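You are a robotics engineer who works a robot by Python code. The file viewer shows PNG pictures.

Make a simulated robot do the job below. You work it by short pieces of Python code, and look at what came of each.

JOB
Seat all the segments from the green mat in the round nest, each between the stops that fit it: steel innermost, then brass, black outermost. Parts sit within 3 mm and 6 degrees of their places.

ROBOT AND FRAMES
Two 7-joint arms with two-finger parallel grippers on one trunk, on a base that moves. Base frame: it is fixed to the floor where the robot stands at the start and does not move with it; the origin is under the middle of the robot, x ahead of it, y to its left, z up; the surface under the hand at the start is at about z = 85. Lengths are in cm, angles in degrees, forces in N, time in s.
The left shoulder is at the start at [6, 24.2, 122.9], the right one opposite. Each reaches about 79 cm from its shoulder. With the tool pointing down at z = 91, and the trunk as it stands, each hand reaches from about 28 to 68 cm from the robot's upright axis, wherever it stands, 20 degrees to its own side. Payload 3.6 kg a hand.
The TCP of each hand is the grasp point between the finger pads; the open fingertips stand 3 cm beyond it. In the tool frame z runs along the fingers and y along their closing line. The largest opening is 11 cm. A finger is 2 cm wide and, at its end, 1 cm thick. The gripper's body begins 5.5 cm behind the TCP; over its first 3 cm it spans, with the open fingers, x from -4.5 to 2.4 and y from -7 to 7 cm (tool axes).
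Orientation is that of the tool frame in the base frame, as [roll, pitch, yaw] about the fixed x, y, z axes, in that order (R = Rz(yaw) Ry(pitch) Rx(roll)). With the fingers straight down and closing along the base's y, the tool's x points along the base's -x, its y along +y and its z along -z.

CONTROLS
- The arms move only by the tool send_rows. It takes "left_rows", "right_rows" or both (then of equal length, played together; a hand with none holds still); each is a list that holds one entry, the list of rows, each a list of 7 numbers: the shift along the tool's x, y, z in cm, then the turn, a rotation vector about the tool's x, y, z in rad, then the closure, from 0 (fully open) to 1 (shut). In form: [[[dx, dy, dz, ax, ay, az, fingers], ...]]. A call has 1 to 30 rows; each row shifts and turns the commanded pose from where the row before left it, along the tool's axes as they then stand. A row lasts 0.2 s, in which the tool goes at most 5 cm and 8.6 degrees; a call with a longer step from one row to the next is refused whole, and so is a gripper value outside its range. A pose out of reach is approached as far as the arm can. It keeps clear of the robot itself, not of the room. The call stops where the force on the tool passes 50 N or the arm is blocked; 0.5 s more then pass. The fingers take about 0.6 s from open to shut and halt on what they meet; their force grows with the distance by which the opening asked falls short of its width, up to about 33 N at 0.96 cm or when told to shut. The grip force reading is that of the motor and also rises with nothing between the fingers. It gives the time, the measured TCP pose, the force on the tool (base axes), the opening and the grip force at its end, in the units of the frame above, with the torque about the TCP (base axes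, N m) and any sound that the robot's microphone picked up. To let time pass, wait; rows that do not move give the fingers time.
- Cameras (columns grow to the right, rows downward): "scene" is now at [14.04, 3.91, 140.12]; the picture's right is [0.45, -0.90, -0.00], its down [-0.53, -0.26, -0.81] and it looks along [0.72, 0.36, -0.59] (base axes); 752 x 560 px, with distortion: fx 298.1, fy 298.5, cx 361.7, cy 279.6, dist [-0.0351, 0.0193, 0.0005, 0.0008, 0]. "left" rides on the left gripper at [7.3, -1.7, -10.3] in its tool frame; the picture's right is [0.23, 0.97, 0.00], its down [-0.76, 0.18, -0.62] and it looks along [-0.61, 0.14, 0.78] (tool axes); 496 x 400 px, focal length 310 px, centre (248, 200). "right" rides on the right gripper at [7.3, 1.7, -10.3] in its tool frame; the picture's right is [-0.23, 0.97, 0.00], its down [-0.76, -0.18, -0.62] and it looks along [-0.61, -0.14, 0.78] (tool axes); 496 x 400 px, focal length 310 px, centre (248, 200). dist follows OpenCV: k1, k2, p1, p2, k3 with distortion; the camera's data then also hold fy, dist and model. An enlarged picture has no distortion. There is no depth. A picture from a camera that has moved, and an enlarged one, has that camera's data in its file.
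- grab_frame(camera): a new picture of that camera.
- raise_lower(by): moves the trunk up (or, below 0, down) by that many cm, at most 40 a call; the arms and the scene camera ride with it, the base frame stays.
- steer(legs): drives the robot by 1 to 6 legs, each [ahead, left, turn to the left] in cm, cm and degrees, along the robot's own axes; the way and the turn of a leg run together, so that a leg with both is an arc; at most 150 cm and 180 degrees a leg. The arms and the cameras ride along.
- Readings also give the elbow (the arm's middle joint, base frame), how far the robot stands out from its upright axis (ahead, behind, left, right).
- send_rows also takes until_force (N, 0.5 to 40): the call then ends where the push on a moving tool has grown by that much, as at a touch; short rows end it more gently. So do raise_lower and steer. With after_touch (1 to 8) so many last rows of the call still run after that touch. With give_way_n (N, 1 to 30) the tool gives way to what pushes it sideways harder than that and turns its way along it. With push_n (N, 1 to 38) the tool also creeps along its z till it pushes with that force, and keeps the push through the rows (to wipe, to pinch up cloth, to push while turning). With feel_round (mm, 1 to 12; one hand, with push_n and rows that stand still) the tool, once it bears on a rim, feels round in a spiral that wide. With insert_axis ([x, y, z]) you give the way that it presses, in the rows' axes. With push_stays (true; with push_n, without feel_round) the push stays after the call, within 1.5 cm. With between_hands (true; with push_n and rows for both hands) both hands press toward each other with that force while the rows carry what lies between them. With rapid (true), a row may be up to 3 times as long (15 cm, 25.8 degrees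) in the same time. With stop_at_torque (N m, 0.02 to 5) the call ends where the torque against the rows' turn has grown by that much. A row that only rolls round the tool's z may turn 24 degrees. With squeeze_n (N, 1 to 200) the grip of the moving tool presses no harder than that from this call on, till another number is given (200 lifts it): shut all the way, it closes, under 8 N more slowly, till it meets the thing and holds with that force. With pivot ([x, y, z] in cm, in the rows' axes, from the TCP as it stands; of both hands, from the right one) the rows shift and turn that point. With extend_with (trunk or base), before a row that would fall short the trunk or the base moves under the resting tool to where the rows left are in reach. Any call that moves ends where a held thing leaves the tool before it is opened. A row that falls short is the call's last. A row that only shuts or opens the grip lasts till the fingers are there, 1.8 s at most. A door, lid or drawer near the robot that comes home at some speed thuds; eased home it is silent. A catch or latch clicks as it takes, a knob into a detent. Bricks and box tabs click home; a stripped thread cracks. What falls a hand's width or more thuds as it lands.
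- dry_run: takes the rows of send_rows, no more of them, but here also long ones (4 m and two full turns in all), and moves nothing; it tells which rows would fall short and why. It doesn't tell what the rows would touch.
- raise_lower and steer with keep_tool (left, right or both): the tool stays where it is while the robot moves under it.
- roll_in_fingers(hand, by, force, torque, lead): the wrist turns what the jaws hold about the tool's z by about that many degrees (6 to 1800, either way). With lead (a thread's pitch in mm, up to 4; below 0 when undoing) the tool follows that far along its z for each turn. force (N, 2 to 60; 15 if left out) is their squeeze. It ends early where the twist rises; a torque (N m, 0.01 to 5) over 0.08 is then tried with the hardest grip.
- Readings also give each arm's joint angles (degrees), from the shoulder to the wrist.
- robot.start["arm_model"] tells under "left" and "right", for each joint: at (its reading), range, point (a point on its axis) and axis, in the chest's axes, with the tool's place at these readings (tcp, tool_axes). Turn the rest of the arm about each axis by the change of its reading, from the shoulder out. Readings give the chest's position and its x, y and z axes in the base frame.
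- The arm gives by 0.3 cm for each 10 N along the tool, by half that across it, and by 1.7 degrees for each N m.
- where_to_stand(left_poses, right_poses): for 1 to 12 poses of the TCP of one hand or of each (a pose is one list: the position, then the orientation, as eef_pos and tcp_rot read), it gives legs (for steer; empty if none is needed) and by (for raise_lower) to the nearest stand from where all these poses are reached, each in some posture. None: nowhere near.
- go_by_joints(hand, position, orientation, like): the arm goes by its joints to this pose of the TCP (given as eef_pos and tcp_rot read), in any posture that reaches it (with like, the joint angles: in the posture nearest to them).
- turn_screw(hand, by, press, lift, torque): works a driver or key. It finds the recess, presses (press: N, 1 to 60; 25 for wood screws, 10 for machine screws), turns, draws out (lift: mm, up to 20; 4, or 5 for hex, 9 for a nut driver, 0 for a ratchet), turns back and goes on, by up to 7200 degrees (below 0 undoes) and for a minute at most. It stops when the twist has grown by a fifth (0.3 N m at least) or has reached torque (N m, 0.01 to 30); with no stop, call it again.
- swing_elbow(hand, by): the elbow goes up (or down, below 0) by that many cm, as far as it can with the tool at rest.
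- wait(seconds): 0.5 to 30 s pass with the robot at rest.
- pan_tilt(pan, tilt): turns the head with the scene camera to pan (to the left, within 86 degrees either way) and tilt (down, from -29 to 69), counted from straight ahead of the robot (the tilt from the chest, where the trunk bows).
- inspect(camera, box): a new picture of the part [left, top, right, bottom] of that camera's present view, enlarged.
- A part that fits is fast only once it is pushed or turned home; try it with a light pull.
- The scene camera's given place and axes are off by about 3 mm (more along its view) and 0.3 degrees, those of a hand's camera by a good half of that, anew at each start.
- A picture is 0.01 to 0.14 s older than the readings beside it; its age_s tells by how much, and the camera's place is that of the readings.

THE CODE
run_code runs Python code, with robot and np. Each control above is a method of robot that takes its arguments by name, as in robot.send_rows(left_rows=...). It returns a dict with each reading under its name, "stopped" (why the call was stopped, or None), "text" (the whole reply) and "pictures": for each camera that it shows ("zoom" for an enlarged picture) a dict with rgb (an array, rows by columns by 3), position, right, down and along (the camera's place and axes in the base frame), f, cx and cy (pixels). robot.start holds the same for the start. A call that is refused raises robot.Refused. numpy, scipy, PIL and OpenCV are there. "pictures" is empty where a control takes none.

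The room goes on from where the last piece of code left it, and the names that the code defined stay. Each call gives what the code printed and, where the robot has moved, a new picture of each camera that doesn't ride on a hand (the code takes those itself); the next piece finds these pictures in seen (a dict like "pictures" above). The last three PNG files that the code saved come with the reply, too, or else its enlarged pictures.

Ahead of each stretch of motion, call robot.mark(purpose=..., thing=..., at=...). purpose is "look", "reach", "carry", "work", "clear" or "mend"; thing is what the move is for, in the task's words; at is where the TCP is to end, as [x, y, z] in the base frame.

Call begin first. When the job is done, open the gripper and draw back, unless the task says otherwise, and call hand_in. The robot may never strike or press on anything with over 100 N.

Request:
begin()

```text
The code runs in /workdir/runs/start0.
time: 0.0
left_eef_pos: [38.03, 40.84, 118.71]
left_tcp_rot: [-180.0, 0.0, -179.8]
left_contact_force: [-0.2, 0.4, 1.1]
left_torque: [0.0, -0.03, -0.04]
left_opening: 11.0
left_finger_force: 0.0
left_joint angles: [110.1, 77.3, -77.3, 110.5, 163.9, -149.2, 97.4]
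left_elbow: [15.13, 53.99, 125.58]
right_eef_pos: [50.57, -35.54, 118.39]
right_tcp_rot: [180.0, 0.0, 179.9]
right_contact_force: [0.6, 0.3, 0.1]
right_torque: [0.02, 0.0, 0.0]
right_opening: 11.0
right_finger_force: 0.1
right_joint angles: [114.2, 54.3, -89.5, 85.2, -130.4, 134.1, 162.5]
right_elbow: [25.75, -47.67, 129.13]
trunk travel left (down, up): [-34.4, 41.9]
robot x, y, heading: [0.31, 0.11, -0.2]
stands out: [55.5, 27.0, 60.6, 54.2]
chest position: [3.97, -0.07, 123.06]
chest axes: [[0.9938, 0.0, -0.1113], [0.0, 1.0, 0.0], [0.1113, 0.0, 0.9938]]
head pan, tilt: [26.5, 36.0]
at 0 s; pictures: scene
```

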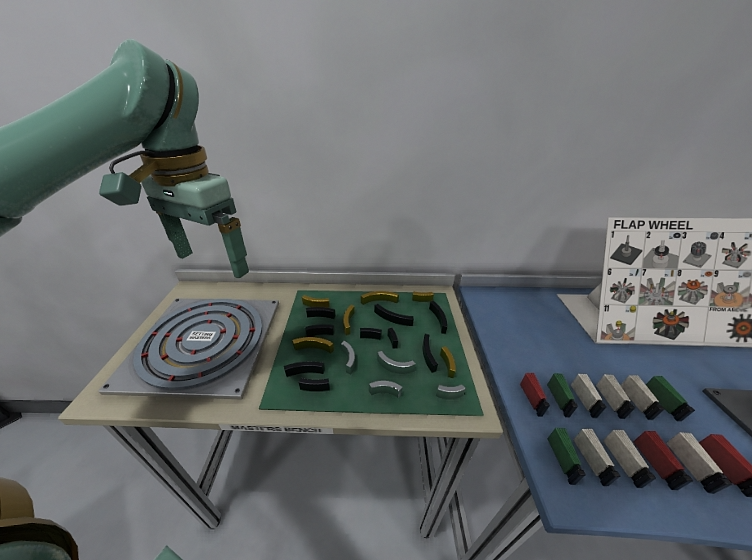

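```python
print(robot.start.keys())
for k,v in robot.start.items():
    if k not in('pictures','text'): print(k,v)
print({k:v for k,v in robot.start['pictures']['scene'].items() if k!='rgb'})
a=robot.inspect(camera='scene',box=[95,280,285,410])
b=robot.inspect(camera='scene',box=[255,275,490,425])
print(a['text']);print({k:(v if k!='rgb' else v.shape) for k,v in a['pictures']['zoom'].items()})
```

```text
dict_keys(['stopped', 'text', 'time', 'left_eef_pos', 'left_tcp_rot', 'left_contact_force', 'left_torque', 'left_opening', 'left_finger_force', 'left_joint angles', 'left_elbow', 'right_eef_pos', 'right_tcp_rot', 'right_contact_force', 'right_torque', 'right_opening', 'right_finger_force', 'right_joint angles', 'right_elbow', 'trunk travel left (down, up)', 'robot x, y, heading', 'stands out', 'chest position', 'chest axes', 'head pan, tilt', 'pictures', 'arm_model'])
stopped None
time 0.0
left_eef_pos [38.03, 40.84, 118.71]
left_tcp_rot [-180.0, 0.0, -179.8]
left_contact_force [-0.2, 0.4, 1.1]
left_torque [0.0, -0.03, -0.04]
left_opening 11.0
left_finger_force 0.0
left_joint angles [110.1, 77.3, -77.3, 110.5, 163.9, -149.2, 97.4]
left_elbow [15.13, 53.99, 125.58]
right_eef_pos [50.57, -35.54, 118.39]
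right_tcp_rot [180.0, 0.0, 179.9]
right_contact_force [0.6, 0.3, 0.1]
right_torque [0.02, 0.0, 0.0]
right_opening 11.0
right_finger_force 0.1
right_joint angles [114.2, 54.3, -89.5, 85.2, -130.4, 134.1, 162.5]
right_elbow [25.75, -47.67, 129.13]
trunk travel left (down, up) [-34.4, 41.9]
robot x, y, heading [0.31, 0.11, -0.2]
stands out [55.5, 27.0, 60.6, 54.2]
chest position [3.97, -0.07, 123.06]
chest axes [[0.9938, 0.0, -0.1113], [0.0, 1.0, 0.0], [0.1113, 0.0, 0.9938]]
head pan, tilt [26.5, 36.0]
arm_model {'left': {'at': [110.1, 77.29, -77.26, 110.53, 163.86, -149.17, 97.38], 'range': [[-66.0, 170.0], [-23.0, 147.0], [-147.0, 147.0], [2.0, 144.0], [-164.0, 164.0], [-164.0, 164.0], [-172.0, 172.0]], 'point': [[1.94, 17.36, 0.02], [1.94, 24.17, 0.02], [3.87, 33.3, 0.73], [10.77, 53.98, 3.94], [18.56, 51.42, 9.06], [32.13, 40.78, 18.34], [32.75, 40.79, 12.88]], 'axis': [[0.0, -1.0, 0.0], [-0.344, 0.0, 0.939], [-0.2065, -0.9755, -0.0757], [0.5376, -0.0485, -0.8418], [-0.6932, 0.543, -0.4739], [-0.9094, 0.1101, 0.401], [-0.1118, -0.0005, 0.9937]], 'slides': [False, False, False, False, False, False, False], 'tcp': [34.26, 40.79, -0.54], 'tool_axes': [[-0.9937, -0.0009, -0.1118], [-0.001, 1.0, 0.0003], [0.1118, 0.0005, -0.9937]]}, 'right': {'at': [114.19, 54.3, -89.46, 85.18, -130.37, 134.08, 162.51], 'range': [[-66.0, 170.0], [-23.0, 147.0], [-147.0, 147.0], [2.0, 144.0], [-164.0, 164.0], [-164.0, 164.0], [-172.0, 172.0]], 'point': [[1.94, -17.37, 0.02], [1.94, -24.18, 0.02], [6.92, -31.78, 2.26], [20.69, -47.81, 8.48], [29.24, -45.59, 12.42], [44.49, -35.54, 19.48], [45.1, -35.53, 14.01]], 'axis': [[0.0, -1.0, 0.0], [0.4102, 0.0, -0.912], [0.5322, -0.8121, 0.2393], [-0.4171, -0.0055, 0.9089], [0.7789, 0.5132, 0.3605], [0.3145, 0.8259, -0.4678], [0.1113, 0.0003, -0.9938]],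 'slides': [False, False, False, False, False, False, False], 'tcp': [46.6, -35.53, 0.6], 'tool_axes': [[-0.9938, 0.0004, -0.1113], [0.0003, 1.0, 0.0003], [0.1113, 0.0003, -0.9938]]}}
{'position': array([ 14.04,   3.91, 140.12]), 'right': array([ 4.457e-01, -8.952e-01, -2.000e-04]), 'down': array([-0.5267, -0.2621, -0.8087]), 'along': array([ 0.7238,  0.3605, -0.5883]), 'f': 298.1, 'cx': 361.7, 'cy': 279.6, 'fy': 298.5, 'dist': array([-0.0351,  0.0193,  0.0005,  0.0008,  0.    ]), 'model': 'radial', 'age_s': 0.017}
3.86 times; it has an f, cx and cy of its own
{'position': array([ 14.04,   3.91, 140.12]), 'right': array([ 4.457e-01, -8.952e-01, -2.000e-04]), 'down': array([-0.5267, -0.2621, -0.8087]), 'along': array([ 0.7238,  0.3605, -0.5883]), 'f': 1151.6, 'cx': 1049.2, 'cy': 24.3, 'age_s': 0.017, 'rgb': (561, 752, 3)}
at 0 s; pictures: 002_zoom.png, 003_zoom.png
```

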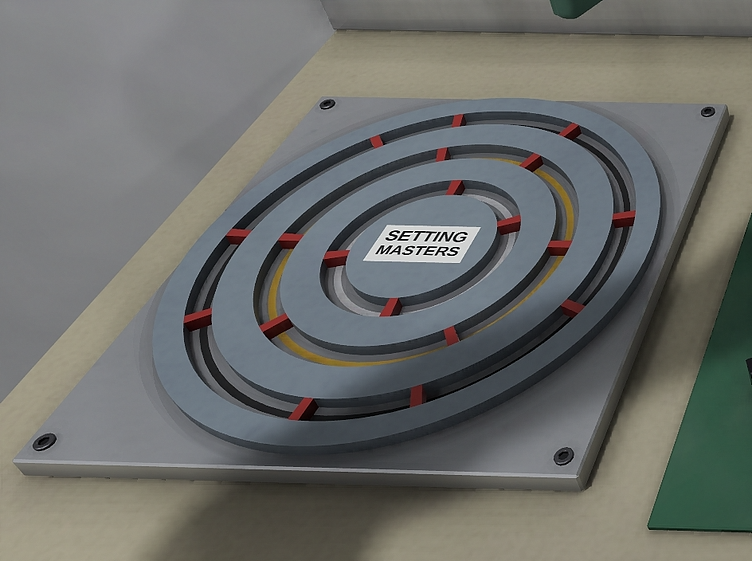

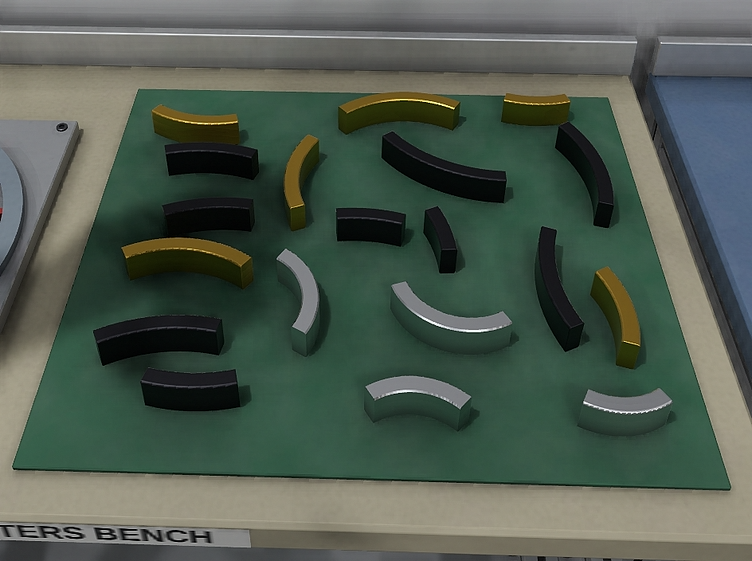

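```python
import cv2, os
from PIL import Image
from scipy.spatial.transform import Rotation as Rot
def proj(pic,P):
    P=np.asarray(P,float); d=P-pic['position']
    x=d@pic['right']; y=d@pic['down']; z=d@pic['along']
    x=x/z;y=y/z
    if pic.get('dist') is not None:
        k1,k2,p1,p2,k3=pic['dist']; r2=x*x+y*y; f=1+k1*r2+k2*r2*r2+k3*r2**3
        x,y=x*f+2*p1*x*y+p2*(r2+2*x*x), y*f+p1*(r2+2*y*y)+2*p2*x*y
    return np.stack([pic['f']*x+pic['cx'],pic.get('fy',pic['f'])*y+pic['cy']],-1)
def ray(pic,uv):
    uv=np.asarray(uv,float)
    if pic.get('dist') is not None:
        K=np.array([[pic['f'],0,pic['cx']],[0,pic.get('fy',pic['f']),pic['cy']],[0,0,1]])
        n=cv2.undistortPoints(uv.reshape(-1,1,2),K,np.array(pic['dist'])).reshape(uv.shape)
        x,y=n[...,0],n[...,1]
    else:
        x=(uv[...,0]-pic['cx'])/pic['f']; y=(uv[...,1]-pic['cy'])/pic.get('fy',pic['f'])
    return x[...,None]*pic['right']+y[...,None]*pic['down']+pic['along']
def back(pic,uv,z):
    r=ray(pic,uv); t=(z-pic['position'][2])/r[...,2]
    return pic['position']+t[...,None]*r
def save(name,img): Image.fromarray(np.clip(img,0,255).astype(np.uint8)).save(name)
za=a['pictures']['zoom'];zb=b['pictures']['zoom']
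print(back(za,[[15,463],[580,475],[730,105],[315,97],[420,243]],86.5))
print(back(zb,[[13,468],[731,488],[608,98],[139,89]],85.2))
s0=robot.start['pictures']['scene']
print(back(s0,[[59,419],[502,433],[455,287],[180,282],[547,531],[460,287]],85))
```

```text
[[21.39270241 67.60545222 86.5       ]
 [33.95807677 40.81302386 86.5       ]
 [60.87858709 52.9861493  86.5       ]
 [48.12951051 80.63644529 86.5       ]
 [41.52746835 61.72728907 86.5       ]]
[[33.7768913  36.42797444 85.2       ]
 [52.19209012 -3.461062   85.2       ]
 [86.602879   12.36133206 85.2       ]
 [68.26566179 52.26270347 85.2       ]]
[[ 14.8884179   69.75912247  85.        ]
 [ 50.22736662  -7.10201903  85.        ]
 [ 91.09774553  10.53345912  85.        ]
 [ 55.25871144  88.33438692  85.        ]
 [ 37.97015944 -14.46709055  85.        ]
 [ 91.77991601   9.16164073  85.        ]]
at 0 s; pictures: none, as the robot has not moved
```

```python
TH=np.radians(24.7); U=np.array([np.cos(TH),np.sin(TH),0]); V=np.array([-np.sin(TH),np.cos(TH),0])
def B(u,v,z): 
    u,v,z=np.broadcast_arrays(u,v,z); return u[...,None]*U+v[...,None]*V+z[...,None]*np.array([0,0,1.])
def toB(P): P=np.asarray(P); return np.stack([P@U,P@V,P[...,2]],-1)
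def tiles(boxes):
    return [robot.inspect(camera='scene',box=list(map(int,bx)))['pictures']['zoom'] for bx in boxes]
def ortho(pics,u0,u1,v0,v1,z,s):
    us=u1-(np.arange(int((u1-u0)*s))+.5)/s; vs=v1-(np.arange(int((v1-v0)*s))+.5)/s
    P=B(us[:,None],vs[None,:],np.array(z,float))
    out=np.zeros(P.shape[:2]+(3,),np.float32); best=np.zeros(P.shape[:2])
    for p in pics:
        q=proj(p,P).astype(np.float32); h,w=p['rgb'].shape[:2]
        m=np.minimum(np.minimum(q[...,0],w-1-q[...,0]),np.minimum(q[...,1],h-1-q[...,1]))
        im=cv2.remap(p['rgb'],q[...,0],q[...,1],cv2.INTER_CUBIC)
        k=m>best; out[k]=im[k]; best[k]=m[k]
    return out
T0n=tiles([[x,y,x+120,y+90] for x in (92,170) for y in (285,320)])
T0m=tiles([[x,y,x+120,y+90] for x in (255,315,372) for y in (280,335)])
save('o1.png',ortho(T0n,46,82,21,57,87.5,28))
save('o2.png',ortho(T0m,44,86,-27,21,87.2,24)*1.4)
save('o3.png',T0n[1]['rgb'])
print(T0n[0]['f'])
```

```text
1813.6
at 0 s; pictures: o1.png, o2.png, o3.png
```

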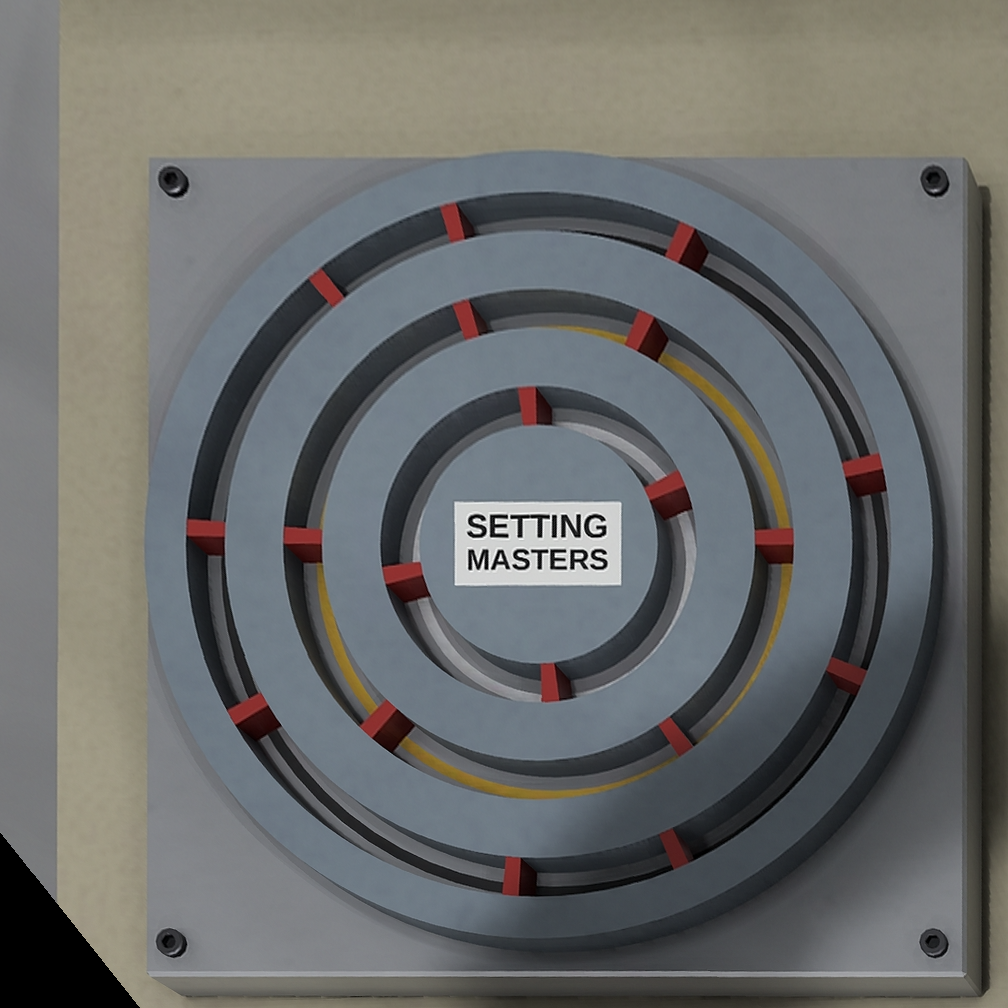

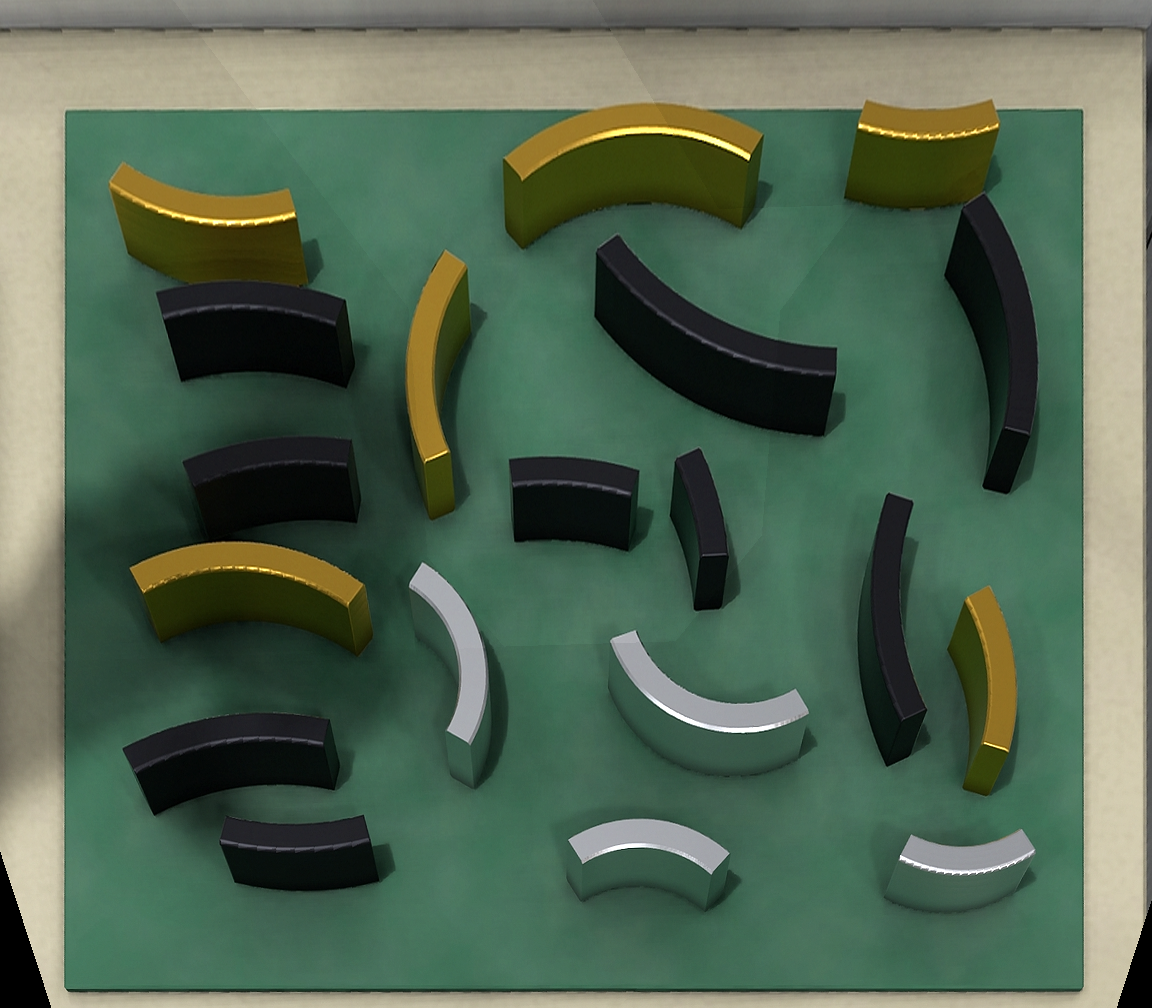

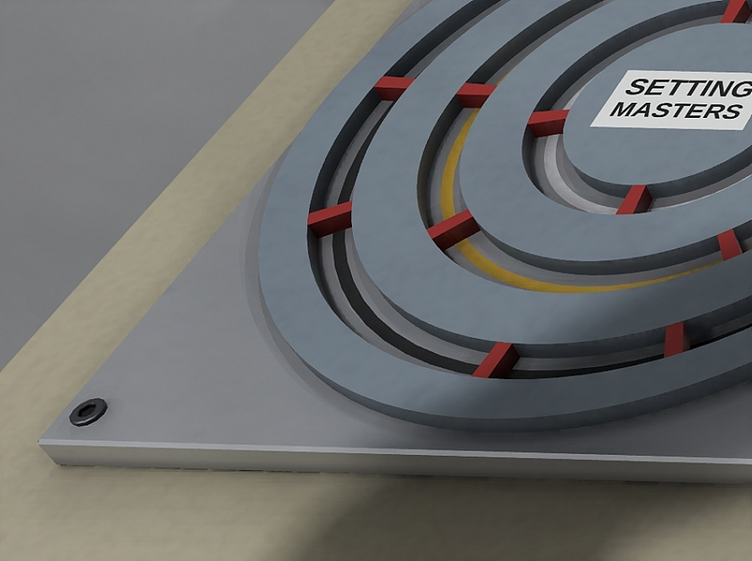

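```python
def pose(u,v,z,yaw=0): 
    p=B(np.array(u,float),np.array(v,float),np.array(z,float)); return [*map(float,p),180,0,float(180+yaw)]
ext=[(81.5,-17.7),(81,-5.5),(72,-21),(50.5,-19),(51,8.5),(77,12),(75.5,38.5),(72,47),(63.5,50.5),(51.5,38.5)]
for z in (87.5,):
    r=robot.where_to_stand(left_poses=[pose(u,v,z,25) for u,v in ext]); print(r['text'])
    r=robot.where_to_stand(right_poses=[pose(u,v,z,25) for u,v in ext]); print(r['text'])
    r=robot.where_to_stand(left_poses=[pose(u,v,z,25) for u,v in ext[4:]]); print(r['text'])
    r=robot.where_to_stand(left_poses=[pose(u,v,z,25) for u,v in ext[:6]]); print(r['text'])
print(r)
```

```text
legs: [[22.5, 15.0, 0.0], [0.0, 0.0, -30.0]]
by: 10.0
legs: [[15.0, 30.0, 0.0], [0.0, 0.0, 90.0]]
by: 10.0
legs: [[15.0, 15.0, 0.0]]
by: 0.0
legs: [[7.5, -7.5, 0.0], [0.0, 0.0, -15.0]]
by: -30.0
{'stopped': None, 'text': 'legs: [[7.5, -7.5, 0.0], [0.0, 0.0, -15.0]]\nby: -30.0', 'legs': [[7.5, -7.5, 0.0], [0.0, 0.0, -15.0]], 'by': -30.0, 'pictures': {}}
at 0 s; pictures: scene
```

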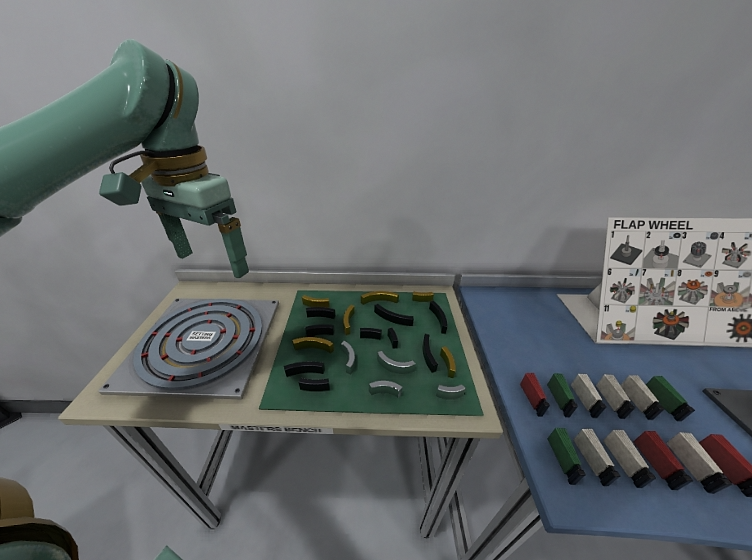

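```python
from scipy.optimize import least_squares, minimize
from scipy.ndimage import map_coordinates, gaussian_filter
# rough end-face midpoints and arc midpoints (pixels of the top view o2)
rough={
'S1':('S',(575,851),(648,833),(721,862)),'S2':('S',(906,845),(966,858),(1028,839)),'S3':('S',(624,635),(697,713),(802,700)),'S4':('S',(416,573),(470,645),(459,736)),
'B1':('B',(117,173),(200,206),(291,202)),'B2':('B',(513,169),(633,117),(757,146)),'B3':('B',(862,111),(930,123),(995,111)),'B4':('B',(456,256),(421,353),(438,455)),'B5':('B',(137,578),(248,555),(356,595)),'B6':('B',(978,593),(1001,668),(996,746)),
'K1':('K',(160,304),(252,294),(341,312)),'K2':('K',(189,473),(268,451),(350,451)),'K3':('K',(129,757),(227,729),(328,731)),'K4':('K',(224,828),(295,836),(365,827)),'K5':('K',(511,471),(574,470),(636,482)),'K6':('K',(688,453),(708,502),(714,555)),'K7':('K',(608,243),(708,330),(835,360)),'K8':('K',(974,200),(1019,311),(1017,430)),'K9':('K',(899,497),(885,607),(913,714))}
RAD={'S':5.0,'B':8.5,'K':12.0}
def circ3(p,q,r):
    A=2*np.array([q-p,r-p]); c=np.linalg.solve(A,[q@q-p@p,r@r-p@p]); return c,np.linalg.norm(p-c)
seg0={}
for k,(m,*pts) in rough.items():
    P=np.array([B(np.array(86-y/24),np.array(21-x/24),np.array(87.2))[:2] for x,y in pts])
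    c,R=circ3(*P); ch=np.linalg.norm(P[2]-P[0]); mid=(P[0]+P[2])/2
    n=np.array([-(P[2]-P[0])[1],(P[2]-P[0])[0]])/ch
    if n@(P[1]-mid)<0:n=-n
    R0=RAD[m]; al=np.arcsin(ch/2/R0); pm=mid+n*R0*(1-np.cos(al))
    seg0[k]=dict(m=m,x=pm[0],y=pm[1],phi=np.arctan2(n[1],n[0]),al=al)
    print(k,'R %.2f chord %.2f span %.1f'%(R,ch,np.degrees(2*al)),toB([*pm,0]).round(1),'phi %.0f'%np.degrees(seg0[k]['phi']))
st={'S':[(531,405),(666,490),(550,682),(403,575)],'B':[(465,319),(642,329),(774,538),(675,737),(380,719),(302,538)],'K':[(453,221),(683,239),(862,467),(847,671),(673,848),(513,875),(249,710),(206,530),(323,287)]}
for m,l in st.items():
    l=np.array(l,float); d=l-[538,544]; an=np.degrees(np.arctan2(-d[:,0],-d[:,1]))+24.7; an=np.sort(an%360)
    print(m,np.hypot(*d.T).mean()/28,an.round(1),np.diff(np.r_[an,an[0]+360]).round(1))
```

```text
S1 R 5.25 chord 6.10 span 75.2 [51.3 -6.1  0. ] phi 20
S2 R 5.21 chord 5.09 span 61.2 [ 50.2 -19.3   0. ] phi -152
S3 R 4.88 chord 7.90 span 104.3 [56.4 -8.   0. ] phi -175
S4 R 5.08 chord 7.02 span 89.2 [59.1  1.4  0. ] phi -51
B1 R 8.97 chord 7.35 span 51.2 [77.4 12.6  0. ] phi -165
B2 R 8.57 chord 10.21 span 73.8 [81.1 -5.3  0. ] phi 30
B3 R 7.92 chord 5.54 span 38.0 [ 80.9 -17.7   0. ] phi -155
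B4 R 8.51 chord 8.33 span 58.6 [71.3  3.5  0. ] phi 110
B5 R 8.63 chord 9.15 span 65.1 [62.9 10.6  0. ] phi 20
B6 R 9.07 chord 6.42 span 44.4 [ 58.2 -20.7   0. ] phi -59
K1 R 12.46 chord 7.55 span 36.7 [73.8 10.5  0. ] phi 22
K2 R 12.62 chord 6.77 span 32.8 [67.2  9.8  0. ] phi 32
K3 R 14.24 chord 8.36 span 40.8 [55.7 11.6  0. ] phi 32
K4 R 12.35 chord 5.88 span 28.3 [51.2  8.7  0. ] phi -155
K5 R 12.72 chord 5.23 span 25.2 [66.4 -2.9  0. ] phi 20
K6 R 8.08 chord 4.39 span 21.1 [65.  -8.4  0. ] phi -51
K7 R 11.43 chord 10.64 span 52.6 [72.3 -8.5  0. ] phi 177
K8 R 12.46 chord 9.75 span 47.9 [ 73.1 -21.5   0. ] phi -55
K9 R 12.14 chord 9.06 span 44.4 [ 60.7 -15.9   0. ] phi 118
S 4.956561438286558 [ 27.6 127.6 209.7 317.6] [100.   82.  107.9  70. ]
B 8.452294583347676 [ 42.7 113.2 162.6 240.1 296.2 358.9] [70.6 49.4 77.4 56.1 62.7 43.8]
K 11.920774910869772 [ 39.4  64.6 112.3 144.6 200.4 228.6 272.4 308.1 359.3] [25.2 47.7 32.3 55.8 28.3 43.7 35.7 51.2 40.2]
at 0 s; pictures: none, as the robot has not moved
```

```python
def prep(pic,sig=0.9):
    if 'g' not in pic:
        im=pic['rgb'].astype(np.float32); pic['g']=cv2.GaussianBlur(np.sqrt(im+4)*16,(0,0),sig)
    return pic['g']
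def find_edges(pic,P,T,rng_cm,minpx=2.0,thr=2.5):
    """returns idx, measured uv, normal"""
    g=prep(pic); h,w=g.shape[:2]
    depth=(P-pic['position'])@pic['along']
    q=proj(pic,P); t=proj(pic,P+0.01*T)-q; t/=np.linalg.norm(t,axis=1)[:,None]+1e-12
    n=np.stack([-t[:,1],t[:,0]],1)
    rp=max(minpx,rng_cm*pic['f']/max(np.median(depth),1))
    ok=(depth>2)&(q[:,0]>rp+4)&(q[:,0]<w-rp-5)&(q[:,1]>rp+4)&(q[:,1]<h-rp-5)
    idx=np.where(ok)[0]
    if len(idx)==0: return idx,np.zeros((0,2)),np.zeros((0,2))
    s=np.arange(-rp-1,rp+1.01,0.5); prof=0
    for o in (-1.5,0,1.5):
        S=(q[idx,None]+s[None,:,None]*n[idx,None]+o*t[idx,None]).astype(np.float32)
        prof=prof+cv2.remap(g,S[...,0],S[...,1],cv2.INTER_LINEAR)/3
    G=np.linalg.norm(prof[:,2:]-prof[:,:-2],axis=2); ss=s[1:-1]
    Gw=G*np.exp(-0.5*(ss/(rp*0.9))**2)
    pk=np.zeros_like(G,bool); pk[:,1:-1]=(G[:,1:-1]>=G[:,:-2])&(G[:,1:-1]>=G[:,2:])
    j=np.argmax(Gw*pk,1); r=np.arange(len(idx)); good=pk[r,j]&(G[r,j]>thr)
    j=np.clip(j,1,G.shape[1]-2); a_,b_,c_=G[r,j-1],G[r,j],G[r,j+1]
    off=ss[j]+0.5*np.clip(0.5*(a_-c_)/(a_-2*b_+c_-1e-9),-1,1)
    uv=q[idx]+off[:,None]*n[idx]
    return idx[good],uv[good],n[idx][good]
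def er(a): a=np.asarray(a,float); return np.stack([np.cos(a),np.sin(a),0*a],-1)
def et(a): a=np.asarray(a,float); return np.stack([-np.sin(a),np.cos(a),0*a],-1)
EZ=np.array([0,0,1.])
def seg_edges(x,y,phi,al,R,w,zt,zb,na=24,ne=6):
    """points, tangents, face normals A,B (visible if either faces the camera), label"""
    c=np.array([x,y,0])-R*er(phi); Ps=[];Ts=[];As=[];Bs=[];L=[]
    def add(P,T,A,Bn,l):
        n=len(P); Ps.append(P);Ts.append(np.broadcast_to(T,(n,3)));As.append(np.broadcast_to(A,(n,3)));Bs.append(np.broadcast_to(Bn,(n,3)));L.extend([l]*n)
    an=phi+al*np.linspace(-.93,.93,na); f=np.linspace(-.32,.32,ne)[:,None]
    for sg in (1,-1):
        add(c+(R+sg*w/2)*er(an)+zt*EZ,et(an),sg*er(an),EZ,'ta')
        add(c+(R+sg*w/2)*er(an)+zb*EZ,et(an),sg*er(an),-EZ,'ba')
        e=phi+sg*al
        add(c+(R+f*w)*er(e)+zt*EZ,er(e),sg*et(e),EZ,'te')
        add(c+(R+f*w)*er(e)+zb*EZ,er(e),sg*et(e),-EZ,'be')
        for s2 in (1,-1):
            add(c+(R+s2*w/2)*er(e)+((zt+zb)/2+f*1.2*(zt-zb))*EZ,EZ,sg*et(e),s2*er(e),'v')
    return np.vstack(Ps),np.vstack(Ts),np.vstack(As),np.vstack(Bs),np.array(L)
def vis_sil(pic,P,A,Bn):
    d=pic['position']-P; d=d/np.linalg.norm(d,axis=1)[:,None]
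    a_=(d*A).sum(1); b_=(d*Bn).sum(1)
    return (a_>0.03)|(b_>0.03), a_*b_<0
def edgefit(model,p0,pics,rngs,prior=None,verbose=False):
    """model(p,pic)->P,T,mask"""
    p=np.array(p0,float)
    for rg in rngs:
        obs=[]
        for pic in pics:
            P,T,mk=model(p,pic); ii=np.where(mk)[0]
            if len(ii)==0: continue
            i,uv,n=find_edges(pic,P[ii],T[ii],rg)
            if len(i): obs.append((pic,ii[i],uv,n,np.median((P-pic['position'])@pic['along'])/pic['f']))
        def res(p):
            r=[((proj(pic,model(p,pic)[0][i])-uv)*n).sum(1)*sc for pic,i,uv,n,sc in obs]
            if prior is not None: r.append(prior(p))
            return np.concatenate(r)
        s=least_squares(res,p,loss='cauchy',f_scale=max(0.015,rg/6),x_scale=1.0,max_nfev=25); p=s.x
    r=res(p)
    return p,np.median(abs(r)),len(r),obs
def draw(pic,Plist,scale=1,gain=1.0):
    im=np.clip(pic['rgb']*gain,0,255).astype(np.uint8)
    if scale!=1: im=cv2.resize(im,None,fx=scale,fy=scale,interpolation=cv2.INTER_CUBIC)
    for P in Plist:
        for u,v in proj(pic,P):
            if abs(u)<5e3 and abs(v)<5e3: cv2.circle(im,(int(round(((u+.5)*scale-.5)*16)),int(round(((v+.5)*scale-.5)*16))),14,(255,0,255),-1,cv2.LINE_AA,4)
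    return im
seg1={}
for k,s in seg0.items():
    def model(p,pic):
        P,T,A,Bn,L=seg_edges(*p[:4],p[4],p[5],p[6],85.2); v,sil=vis_sil(pic,P,A,Bn); return P,T,v&sil
    # start at top z = 87.5
    cam=s0['position']; f=(cam[2]-87.5)/(cam[2]-87.2); xy=cam[:2]+(np.array([s['x'],s['y']])-cam[:2])*f
    p0=[*xy,s['phi'],s['al'],RAD[s['m']],1.15,87.5]
    p,e,n,_=edgefit(model,p0,T0m,[.35,.25,.15,.1],prior=lambda p:np.array([(p[4]-RAD[s['m']])*.02]))
    seg1[k]=p; print(k,p[:2].round(2),'phi %.1f span %.1f R %.2f w %.3f zt %.2f'%(np.degrees(p[2]),np.degrees(2*p[3]),*p[4:]),'err %.3f'%e,n)
def segpts(p,pic):
    P,T,A,Bn,L=seg_edges(*p,85.2); v,sil=vis_sil(pic,P,A,Bn); return P[v]
save('f1.png',draw(T0m[3],[segpts(p,T0m[3]) for p in seg1.values()],1.6,1.5))
save('f2.png',draw(T0m[0],[segpts(p,T0m[0]) for p in seg1.values()],1.6,1.5))
```

```text
S1 [48.67 15.66] phi 19.1 span 74.5 R 4.99 w 0.916 zt 88.10 err 0.006 140
S2 [53.23  3.4 ] phi -152.3 span 61.5 R 5.02 w 1.150 zt 87.75 err 0.005 73
S3 [54.16 16.13] phi -175.5 span 101.5 R 5.09 w 1.101 zt 87.80 err 0.007 245
S4 [52.78 25.82] phi -51.7 span 85.3 R 5.39 w 1.115 zt 87.40 err 0.011 248
B1 [64.91 43.71] phi -164.2 span 50.5 R 8.71 w 1.087 zt 87.32 err 0.005 92
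B2 [75.28 28.84] phi 30.1 span 73.2 R 8.51 w 1.145 zt 87.72 err 0.007 147
B3 [80.17 17.57] phi -155.2 span 37.5 R 8.59 w 1.075 zt 87.76 err 0.006 145
B4 [62.77 32.61] phi 109.7 span 56.5 R 8.80 w 1.147 zt 87.72 err 0.008 135
B5 [52.3 35.6] phi 20.3 span 64.5 R 8.48 w 1.138 zt 87.69 err 0.005 213
B6 [61.02  5.44] phi -58.7 span 43.0 R 8.87 w 1.122 zt 87.72 err 0.006 123
K1 [61.39 41.58] phi 30.3 span 54.1 R 11.69 w 1.098 zt 87.73 err 0.007 92
K2 [56.52 36.69] phi 31.7 span 31.4 R 12.34 w 1.109 zt 87.66 err 0.005 120
K3 [45.37 33.5 ] phi 32.5 span 39.5 R 12.19 w 1.114 zt 87.69 err 0.005 136
K4 [42.51 29.02] phi -154.7 span 28.3 R 12.21 w 1.126 zt 87.71 err 0.005 107
K5 [61.06 24.88] phi 19.8 span 24.9 R 11.94 w 1.090 zt 87.72 err 0.005 220
K6 [62.13 19.38] phi -50.9 span 20.2 R 12.76 w 1.161 zt 87.65 err 0.006 231
K7 [68.73 22.32] phi 177.2 span 52.4 R 12.07 w 1.111 zt 87.69 err 0.004 145
K8 [74.73 10.92] phi -55.0 span 47.4 R 12.20 w 1.149 zt 87.64 err 0.005 92
K9 [61.38 10.84] phi 118.3 span 45.3 R 11.83 w 1.178 zt 87.59 err 0.007 223
at 0 s; pictures: f1.png, f2.png
```

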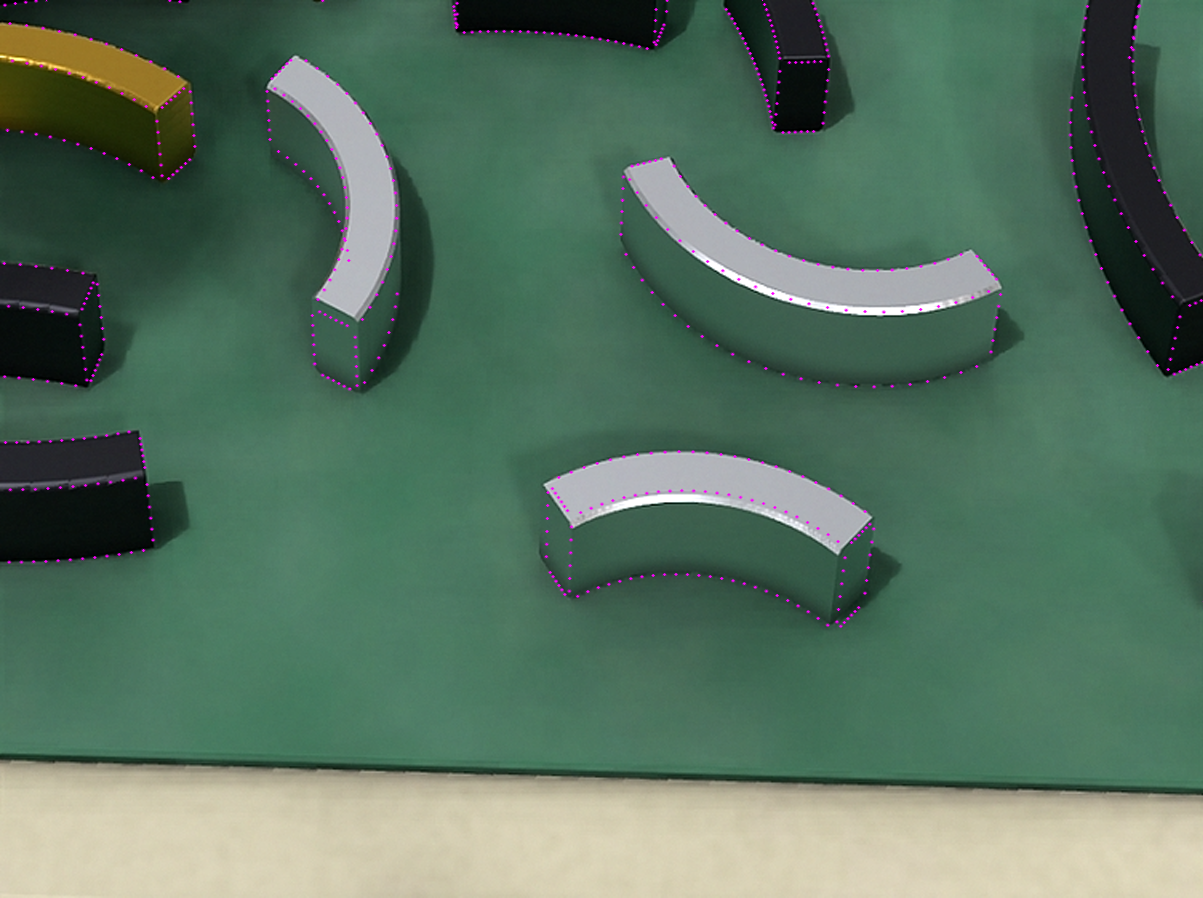

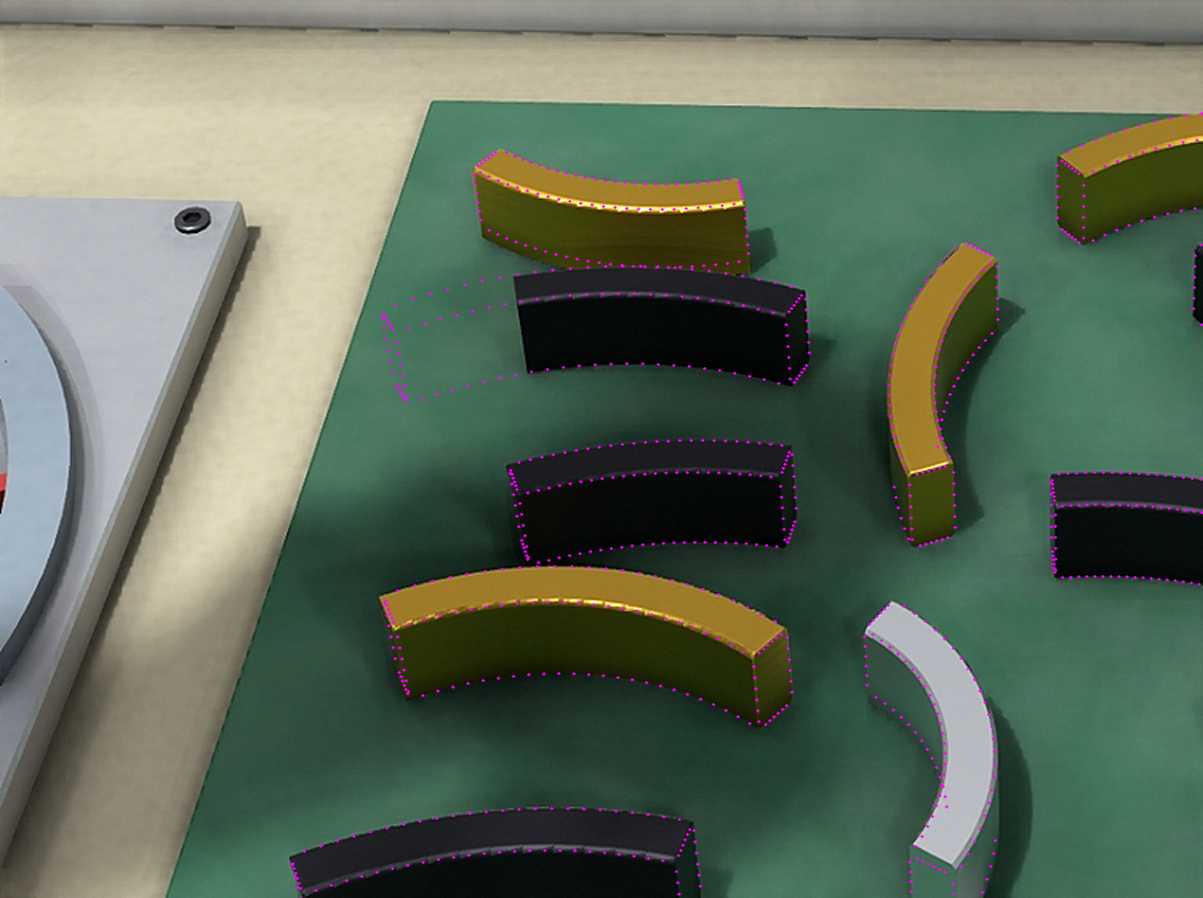

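```python
SW,ZT,ZB=1.14,87.7,85.2
def fitseg(k,p0,pics,rngs=(.3,.2,.12,.08),zt=None,zb=None,pw=.05):
    R=RAD[k[0]]; zt=ZT if zt is None else zt; zb=ZB if zb is None else zb; p0=np.array(p0[:4])
    def model(p,pic):
        P,T,A,Bn,L=seg_edges(*p[:4],R,SW,zt,zb); v,sil=vis_sil(pic,P,A,Bn); return P,T,v&(sil|(L=='te'))
    return edgefit(model,p0,pics,rngs,prior=lambda p:(p-p0)*[1,1,R,R]*pw)
seg={}
for k,s in seg0.items():
    cam=s0['position']; f=(cam[2]-87.7)/(cam[2]-87.2); xy=cam[:2]+(np.array([s['x'],s['y']])-cam[:2])*f
    p,e,n,_=fitseg(k,[*xy,s['phi'],s['al']*f],T0m); seg[k]=p
    print(k,p[:2].round(2),'phi %.1f span %.1f'%(np.degrees(p[2]),np.degrees(2*p[3])),'err %.3f'%e,n)
# nest
stop0={}
for m,l in st.items():
    d=np.array(l,float)-[538,544]; stop0[m]=np.sort((np.arctan2(-d[:,0],-d[:,1])+TH)%(2*np.pi))
def ring_model(p,pic):
    # cx,cy,ztop,R1,R2,R3,gw,Rout
    c=np.array([p[0],p[1],p[2]]); an=np.radians(np.arange(0,360,3.)); Ps=[];Ts=[];M=[]
    for m,R in zip('SBK',p[3:6]):
        far=np.abs((an[:,None]-stop0[m][None]+np.pi)%(2*np.pi)-np.pi).min(1)*RAD[m]>0.9
        for sg in (1,-1): Ps.append(c+(R+sg*p[6]/2)*er(an));Ts.append(et(an));M.append(far)
    Ps.append(c+p[7]*er(an));Ts.append(et(an));M.append(an>-1)
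    return np.vstack(Ps),np.vstack(Ts),np.concatenate(M)
c0=B(np.array(82-544/28),np.array(57-538/28),np.array(87.5)); cam=s0['position']; f=(cam[2]-86.8)/(cam[2]-87.5); c0=cam+(c0-cam)*f
pn,e,n,_=edgefit(ring_model,[*c0,5,8.5,12,1.4,14.2],T0n,[.3,.2,.1,.06],prior=lambda p:np.array([(p[2]-86.8)*10]))
print(pn.round(3),e,n)
save('f1.png',draw(T0n[3],[ring_model(pn,None)[0]],1.6,1.3))
save('o1.png',ortho(T0n,48.5,78.5,23.8,53.8,86.8,40)*1.3)
```

```text
S1 [48.8  15.79] phi 20.0 span 74.7 err 0.015 162
S2 [53.26  3.39] phi -152.3 span 61.8 err 0.005 74
S3 [54.21 16.15] phi -175.4 span 103.7 err 0.009 248
S4 [52.66 25.79] phi -50.9 span 87.8 err 0.012 251
B1 [64.52 43.41] phi -164.4 span 51.4 err 0.008 91
B2 [75.29 28.85] phi 30.1 span 73.3 err 0.008 174
B3 [80.21 17.57] phi -155.1 span 37.9 err 0.008 148
B4 [62.79 32.62] phi 109.5 span 58.3 err 0.013 151
B5 [52.28 35.64] phi 20.7 span 64.9 err 0.006 247
B6 [61.03  5.44] phi -58.8 span 45.0 err 0.010 133
K1 [62.13 40.07] phi 22.4 span 36.4 err 0.010 127
K2 [56.5  36.73] phi 32.0 span 32.7 err 0.013 140
K3 [45.36 33.51] phi 32.6 span 40.2 err 0.011 175
K4 [42.51 29.02] phi -154.7 span 28.8 err 0.004 110
K5 [61.08 24.89] phi 19.8 span 24.9 err 0.012 246
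K6 [62.12 19.37] phi -50.7 span 21.2 err 0.007 259
K7 [68.73 22.32] phi 177.2 span 52.7 err 0.008 148
K8 [74.71 10.93] phi -55.0 span 47.9 err 0.010 101
K9 [61.33 10.83] phi 118.4 span 44.1 err 0.009 217
[41.414 61.215 86.8    5.022  8.542 12.059  1.404 14.272] 0.0067613698414278195 1586
at 0 s; pictures: f1.png, o1.png
```

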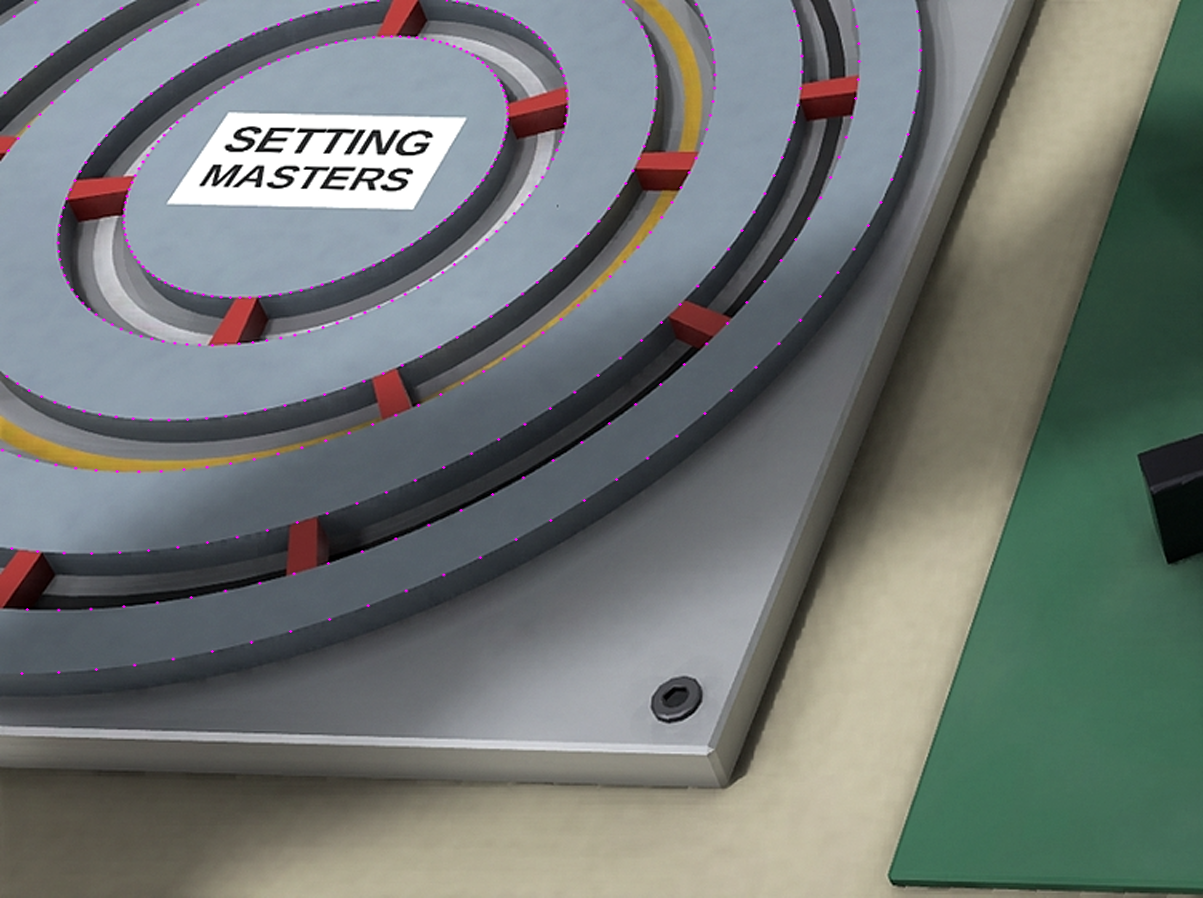

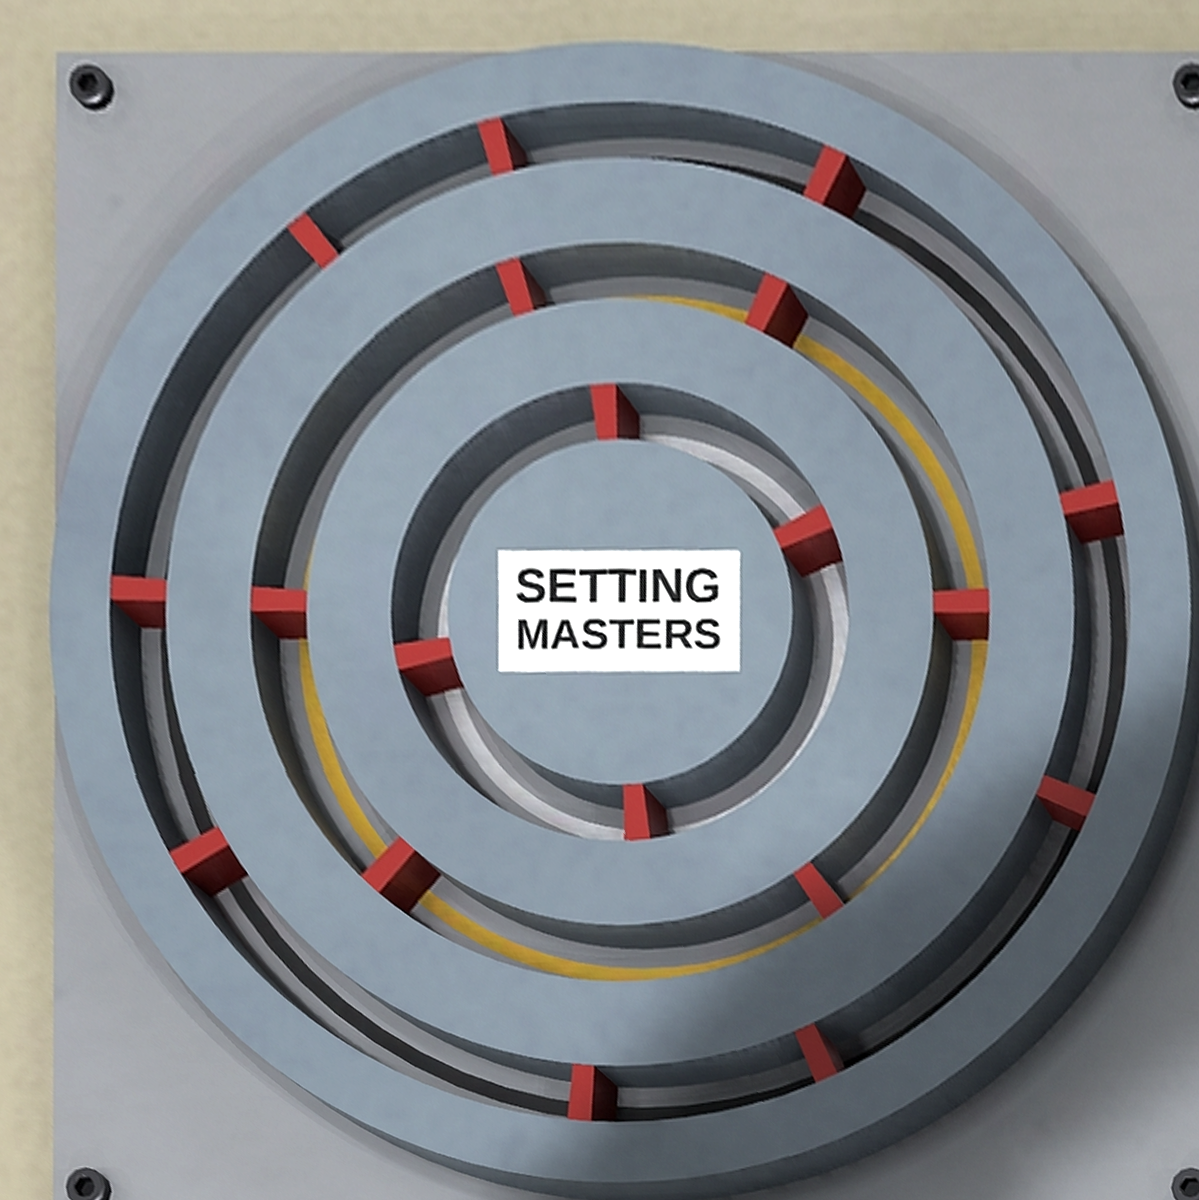

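```python
def redness(im): im=im.astype(float); return im[...,0]-0.5*(im[...,1]+im[...,2])
def stop_edges(pics,pn,stops,show=None):
    out={}; strips=[]
    for m,R in zip('SBK',pn[3:6]):
        o=[]
        for a0 in stops[m]:
            s=np.arange(-1,1,.01); rr=R+np.linspace(-.45,.45,19)
            P=np.array(pn[:3])+rr[:,None,None]*er(a0+s/R)[None]
            best=None
            for pic in pics:
                q=proj(pic,P).astype(np.float32);h,w=pic['rgb'].shape[:2]
                mg=min(q[...,0].min(),w-q[...,0].max(),q[...,1].min(),h-q[...,1].max())
                if mg>0 and (best is None or mg>best[0]): best=(mg,cv2.remap(pic['rgb'],q[...,0],q[...,1],cv2.INTER_LINEAR))
            if best is None: o.append([np.nan,np.nan]); continue
            pr=redness(best[1]).mean(0); top=np.median(pr[abs(s)<.12]); g=np.gradient(gaussian_filter(pr,1.5))
            i0=np.argmax(g*((s>-.5)&(s<-.05))); i1=np.argmin(g*((s<.5)&(s>.05)))
            o.append([a0+s[i0]/R,a0+s[i1]/R]); t=cv2.resize(best[1],(400,50)); t[:8,2*i0]=255;t[:8,2*i1]=255; strips.append(t)
        out[m]=np.array(o)
    if show: save(show,np.vstack(strips))
    return out
se=stop_edges(T0n,pn,stop0,'f1.png')
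def gaps_of(se):
    G={}
    for m in 'SBK':
        e=se[m]; a=e[:,1]; b=np.roll(e[:,0],-1); b=a+(b-a)%(2*np.pi); G[m]=np.stack([(a+b)/2,(b-a)/2],1)
    return G
G0=gaps_of(se)
match={}
for m in 'SBK':
    print(m,'stop widths',((se[m][:,1]-se[m][:,0])*RAD[m]).round(2))
    ks=sorted([k for k in seg if k[0]==m],key=lambda k:seg[k][3]); gi=np.argsort(G0[m][:,1])
    for k,i in zip(ks,gi):
        match[k]=i; print(' ',k,'span %.1f gap %.1f at %.1f  play %.2f cm'%(np.degrees(2*seg[k][3]),np.degrees(2*G0[m][i,1]),np.degrees(G0[m][i,0]),2*(G0[m][i,1]-seg[k][3])*RAD[m]))
```

```text
S stop widths [0.57 0.58 0.57 0.57]
  S2 span 61.8 gap 62.8 at 354.1  play 0.09 cm
  S1 span 74.7 gap 76.3 at 167.7  play 0.14 cm
  S4 span 87.8 gap 90.9 at 77.5  play 0.27 cm
  S3 span 103.7 gap 103.8 at 264.3  play 0.01 cm
B stop widths [0.58 0.57 0.57 0.56 0.57 0.57]
  B3 span 37.9 gap 39.2 at 380.9  play 0.18 cm
  B6 span 45.0 gap 45.7 at 137.4  play 0.10 cm
  B1 span 51.4 gap 52.5 at 268.3  play 0.17 cm
  B4 span 58.3 gap 59.2 at 328.0  play 0.13 cm
  B5 span 64.9 gap 66.3 at 77.6  play 0.21 cm
  B2 span 73.3 gap 74.2 at 201.2  play 0.13 cm
K stop widths [0.57 0.57 0.57 0.56 0.57 0.56 0.57 0.57 0.56]
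  K6 span 21.2 gap 22.0 at 51.9  play 0.17 cm
  K5 span 24.9 gap 25.8 at 214.4  play 0.19 cm
  K4 span 28.8 gap 29.5 at 128.1  play 0.15 cm
  K2 span 32.7 gap 33.3 at 290.4  play 0.14 cm
  K1 span 36.4 gap 37.3 at 379.6  play 0.19 cm
  K3 span 40.2 gap 41.0 at 250.5  play 0.16 cm
  K9 span 44.1 gap 45.0 at 88.1  play 0.18 cm
  K8 span 47.9 gap 48.5 at 334.0  play 0.14 cm
  K7 span 52.7 gap 53.3 at 172.1  play 0.13 cm
at 0 s; pictures: f1.png
```

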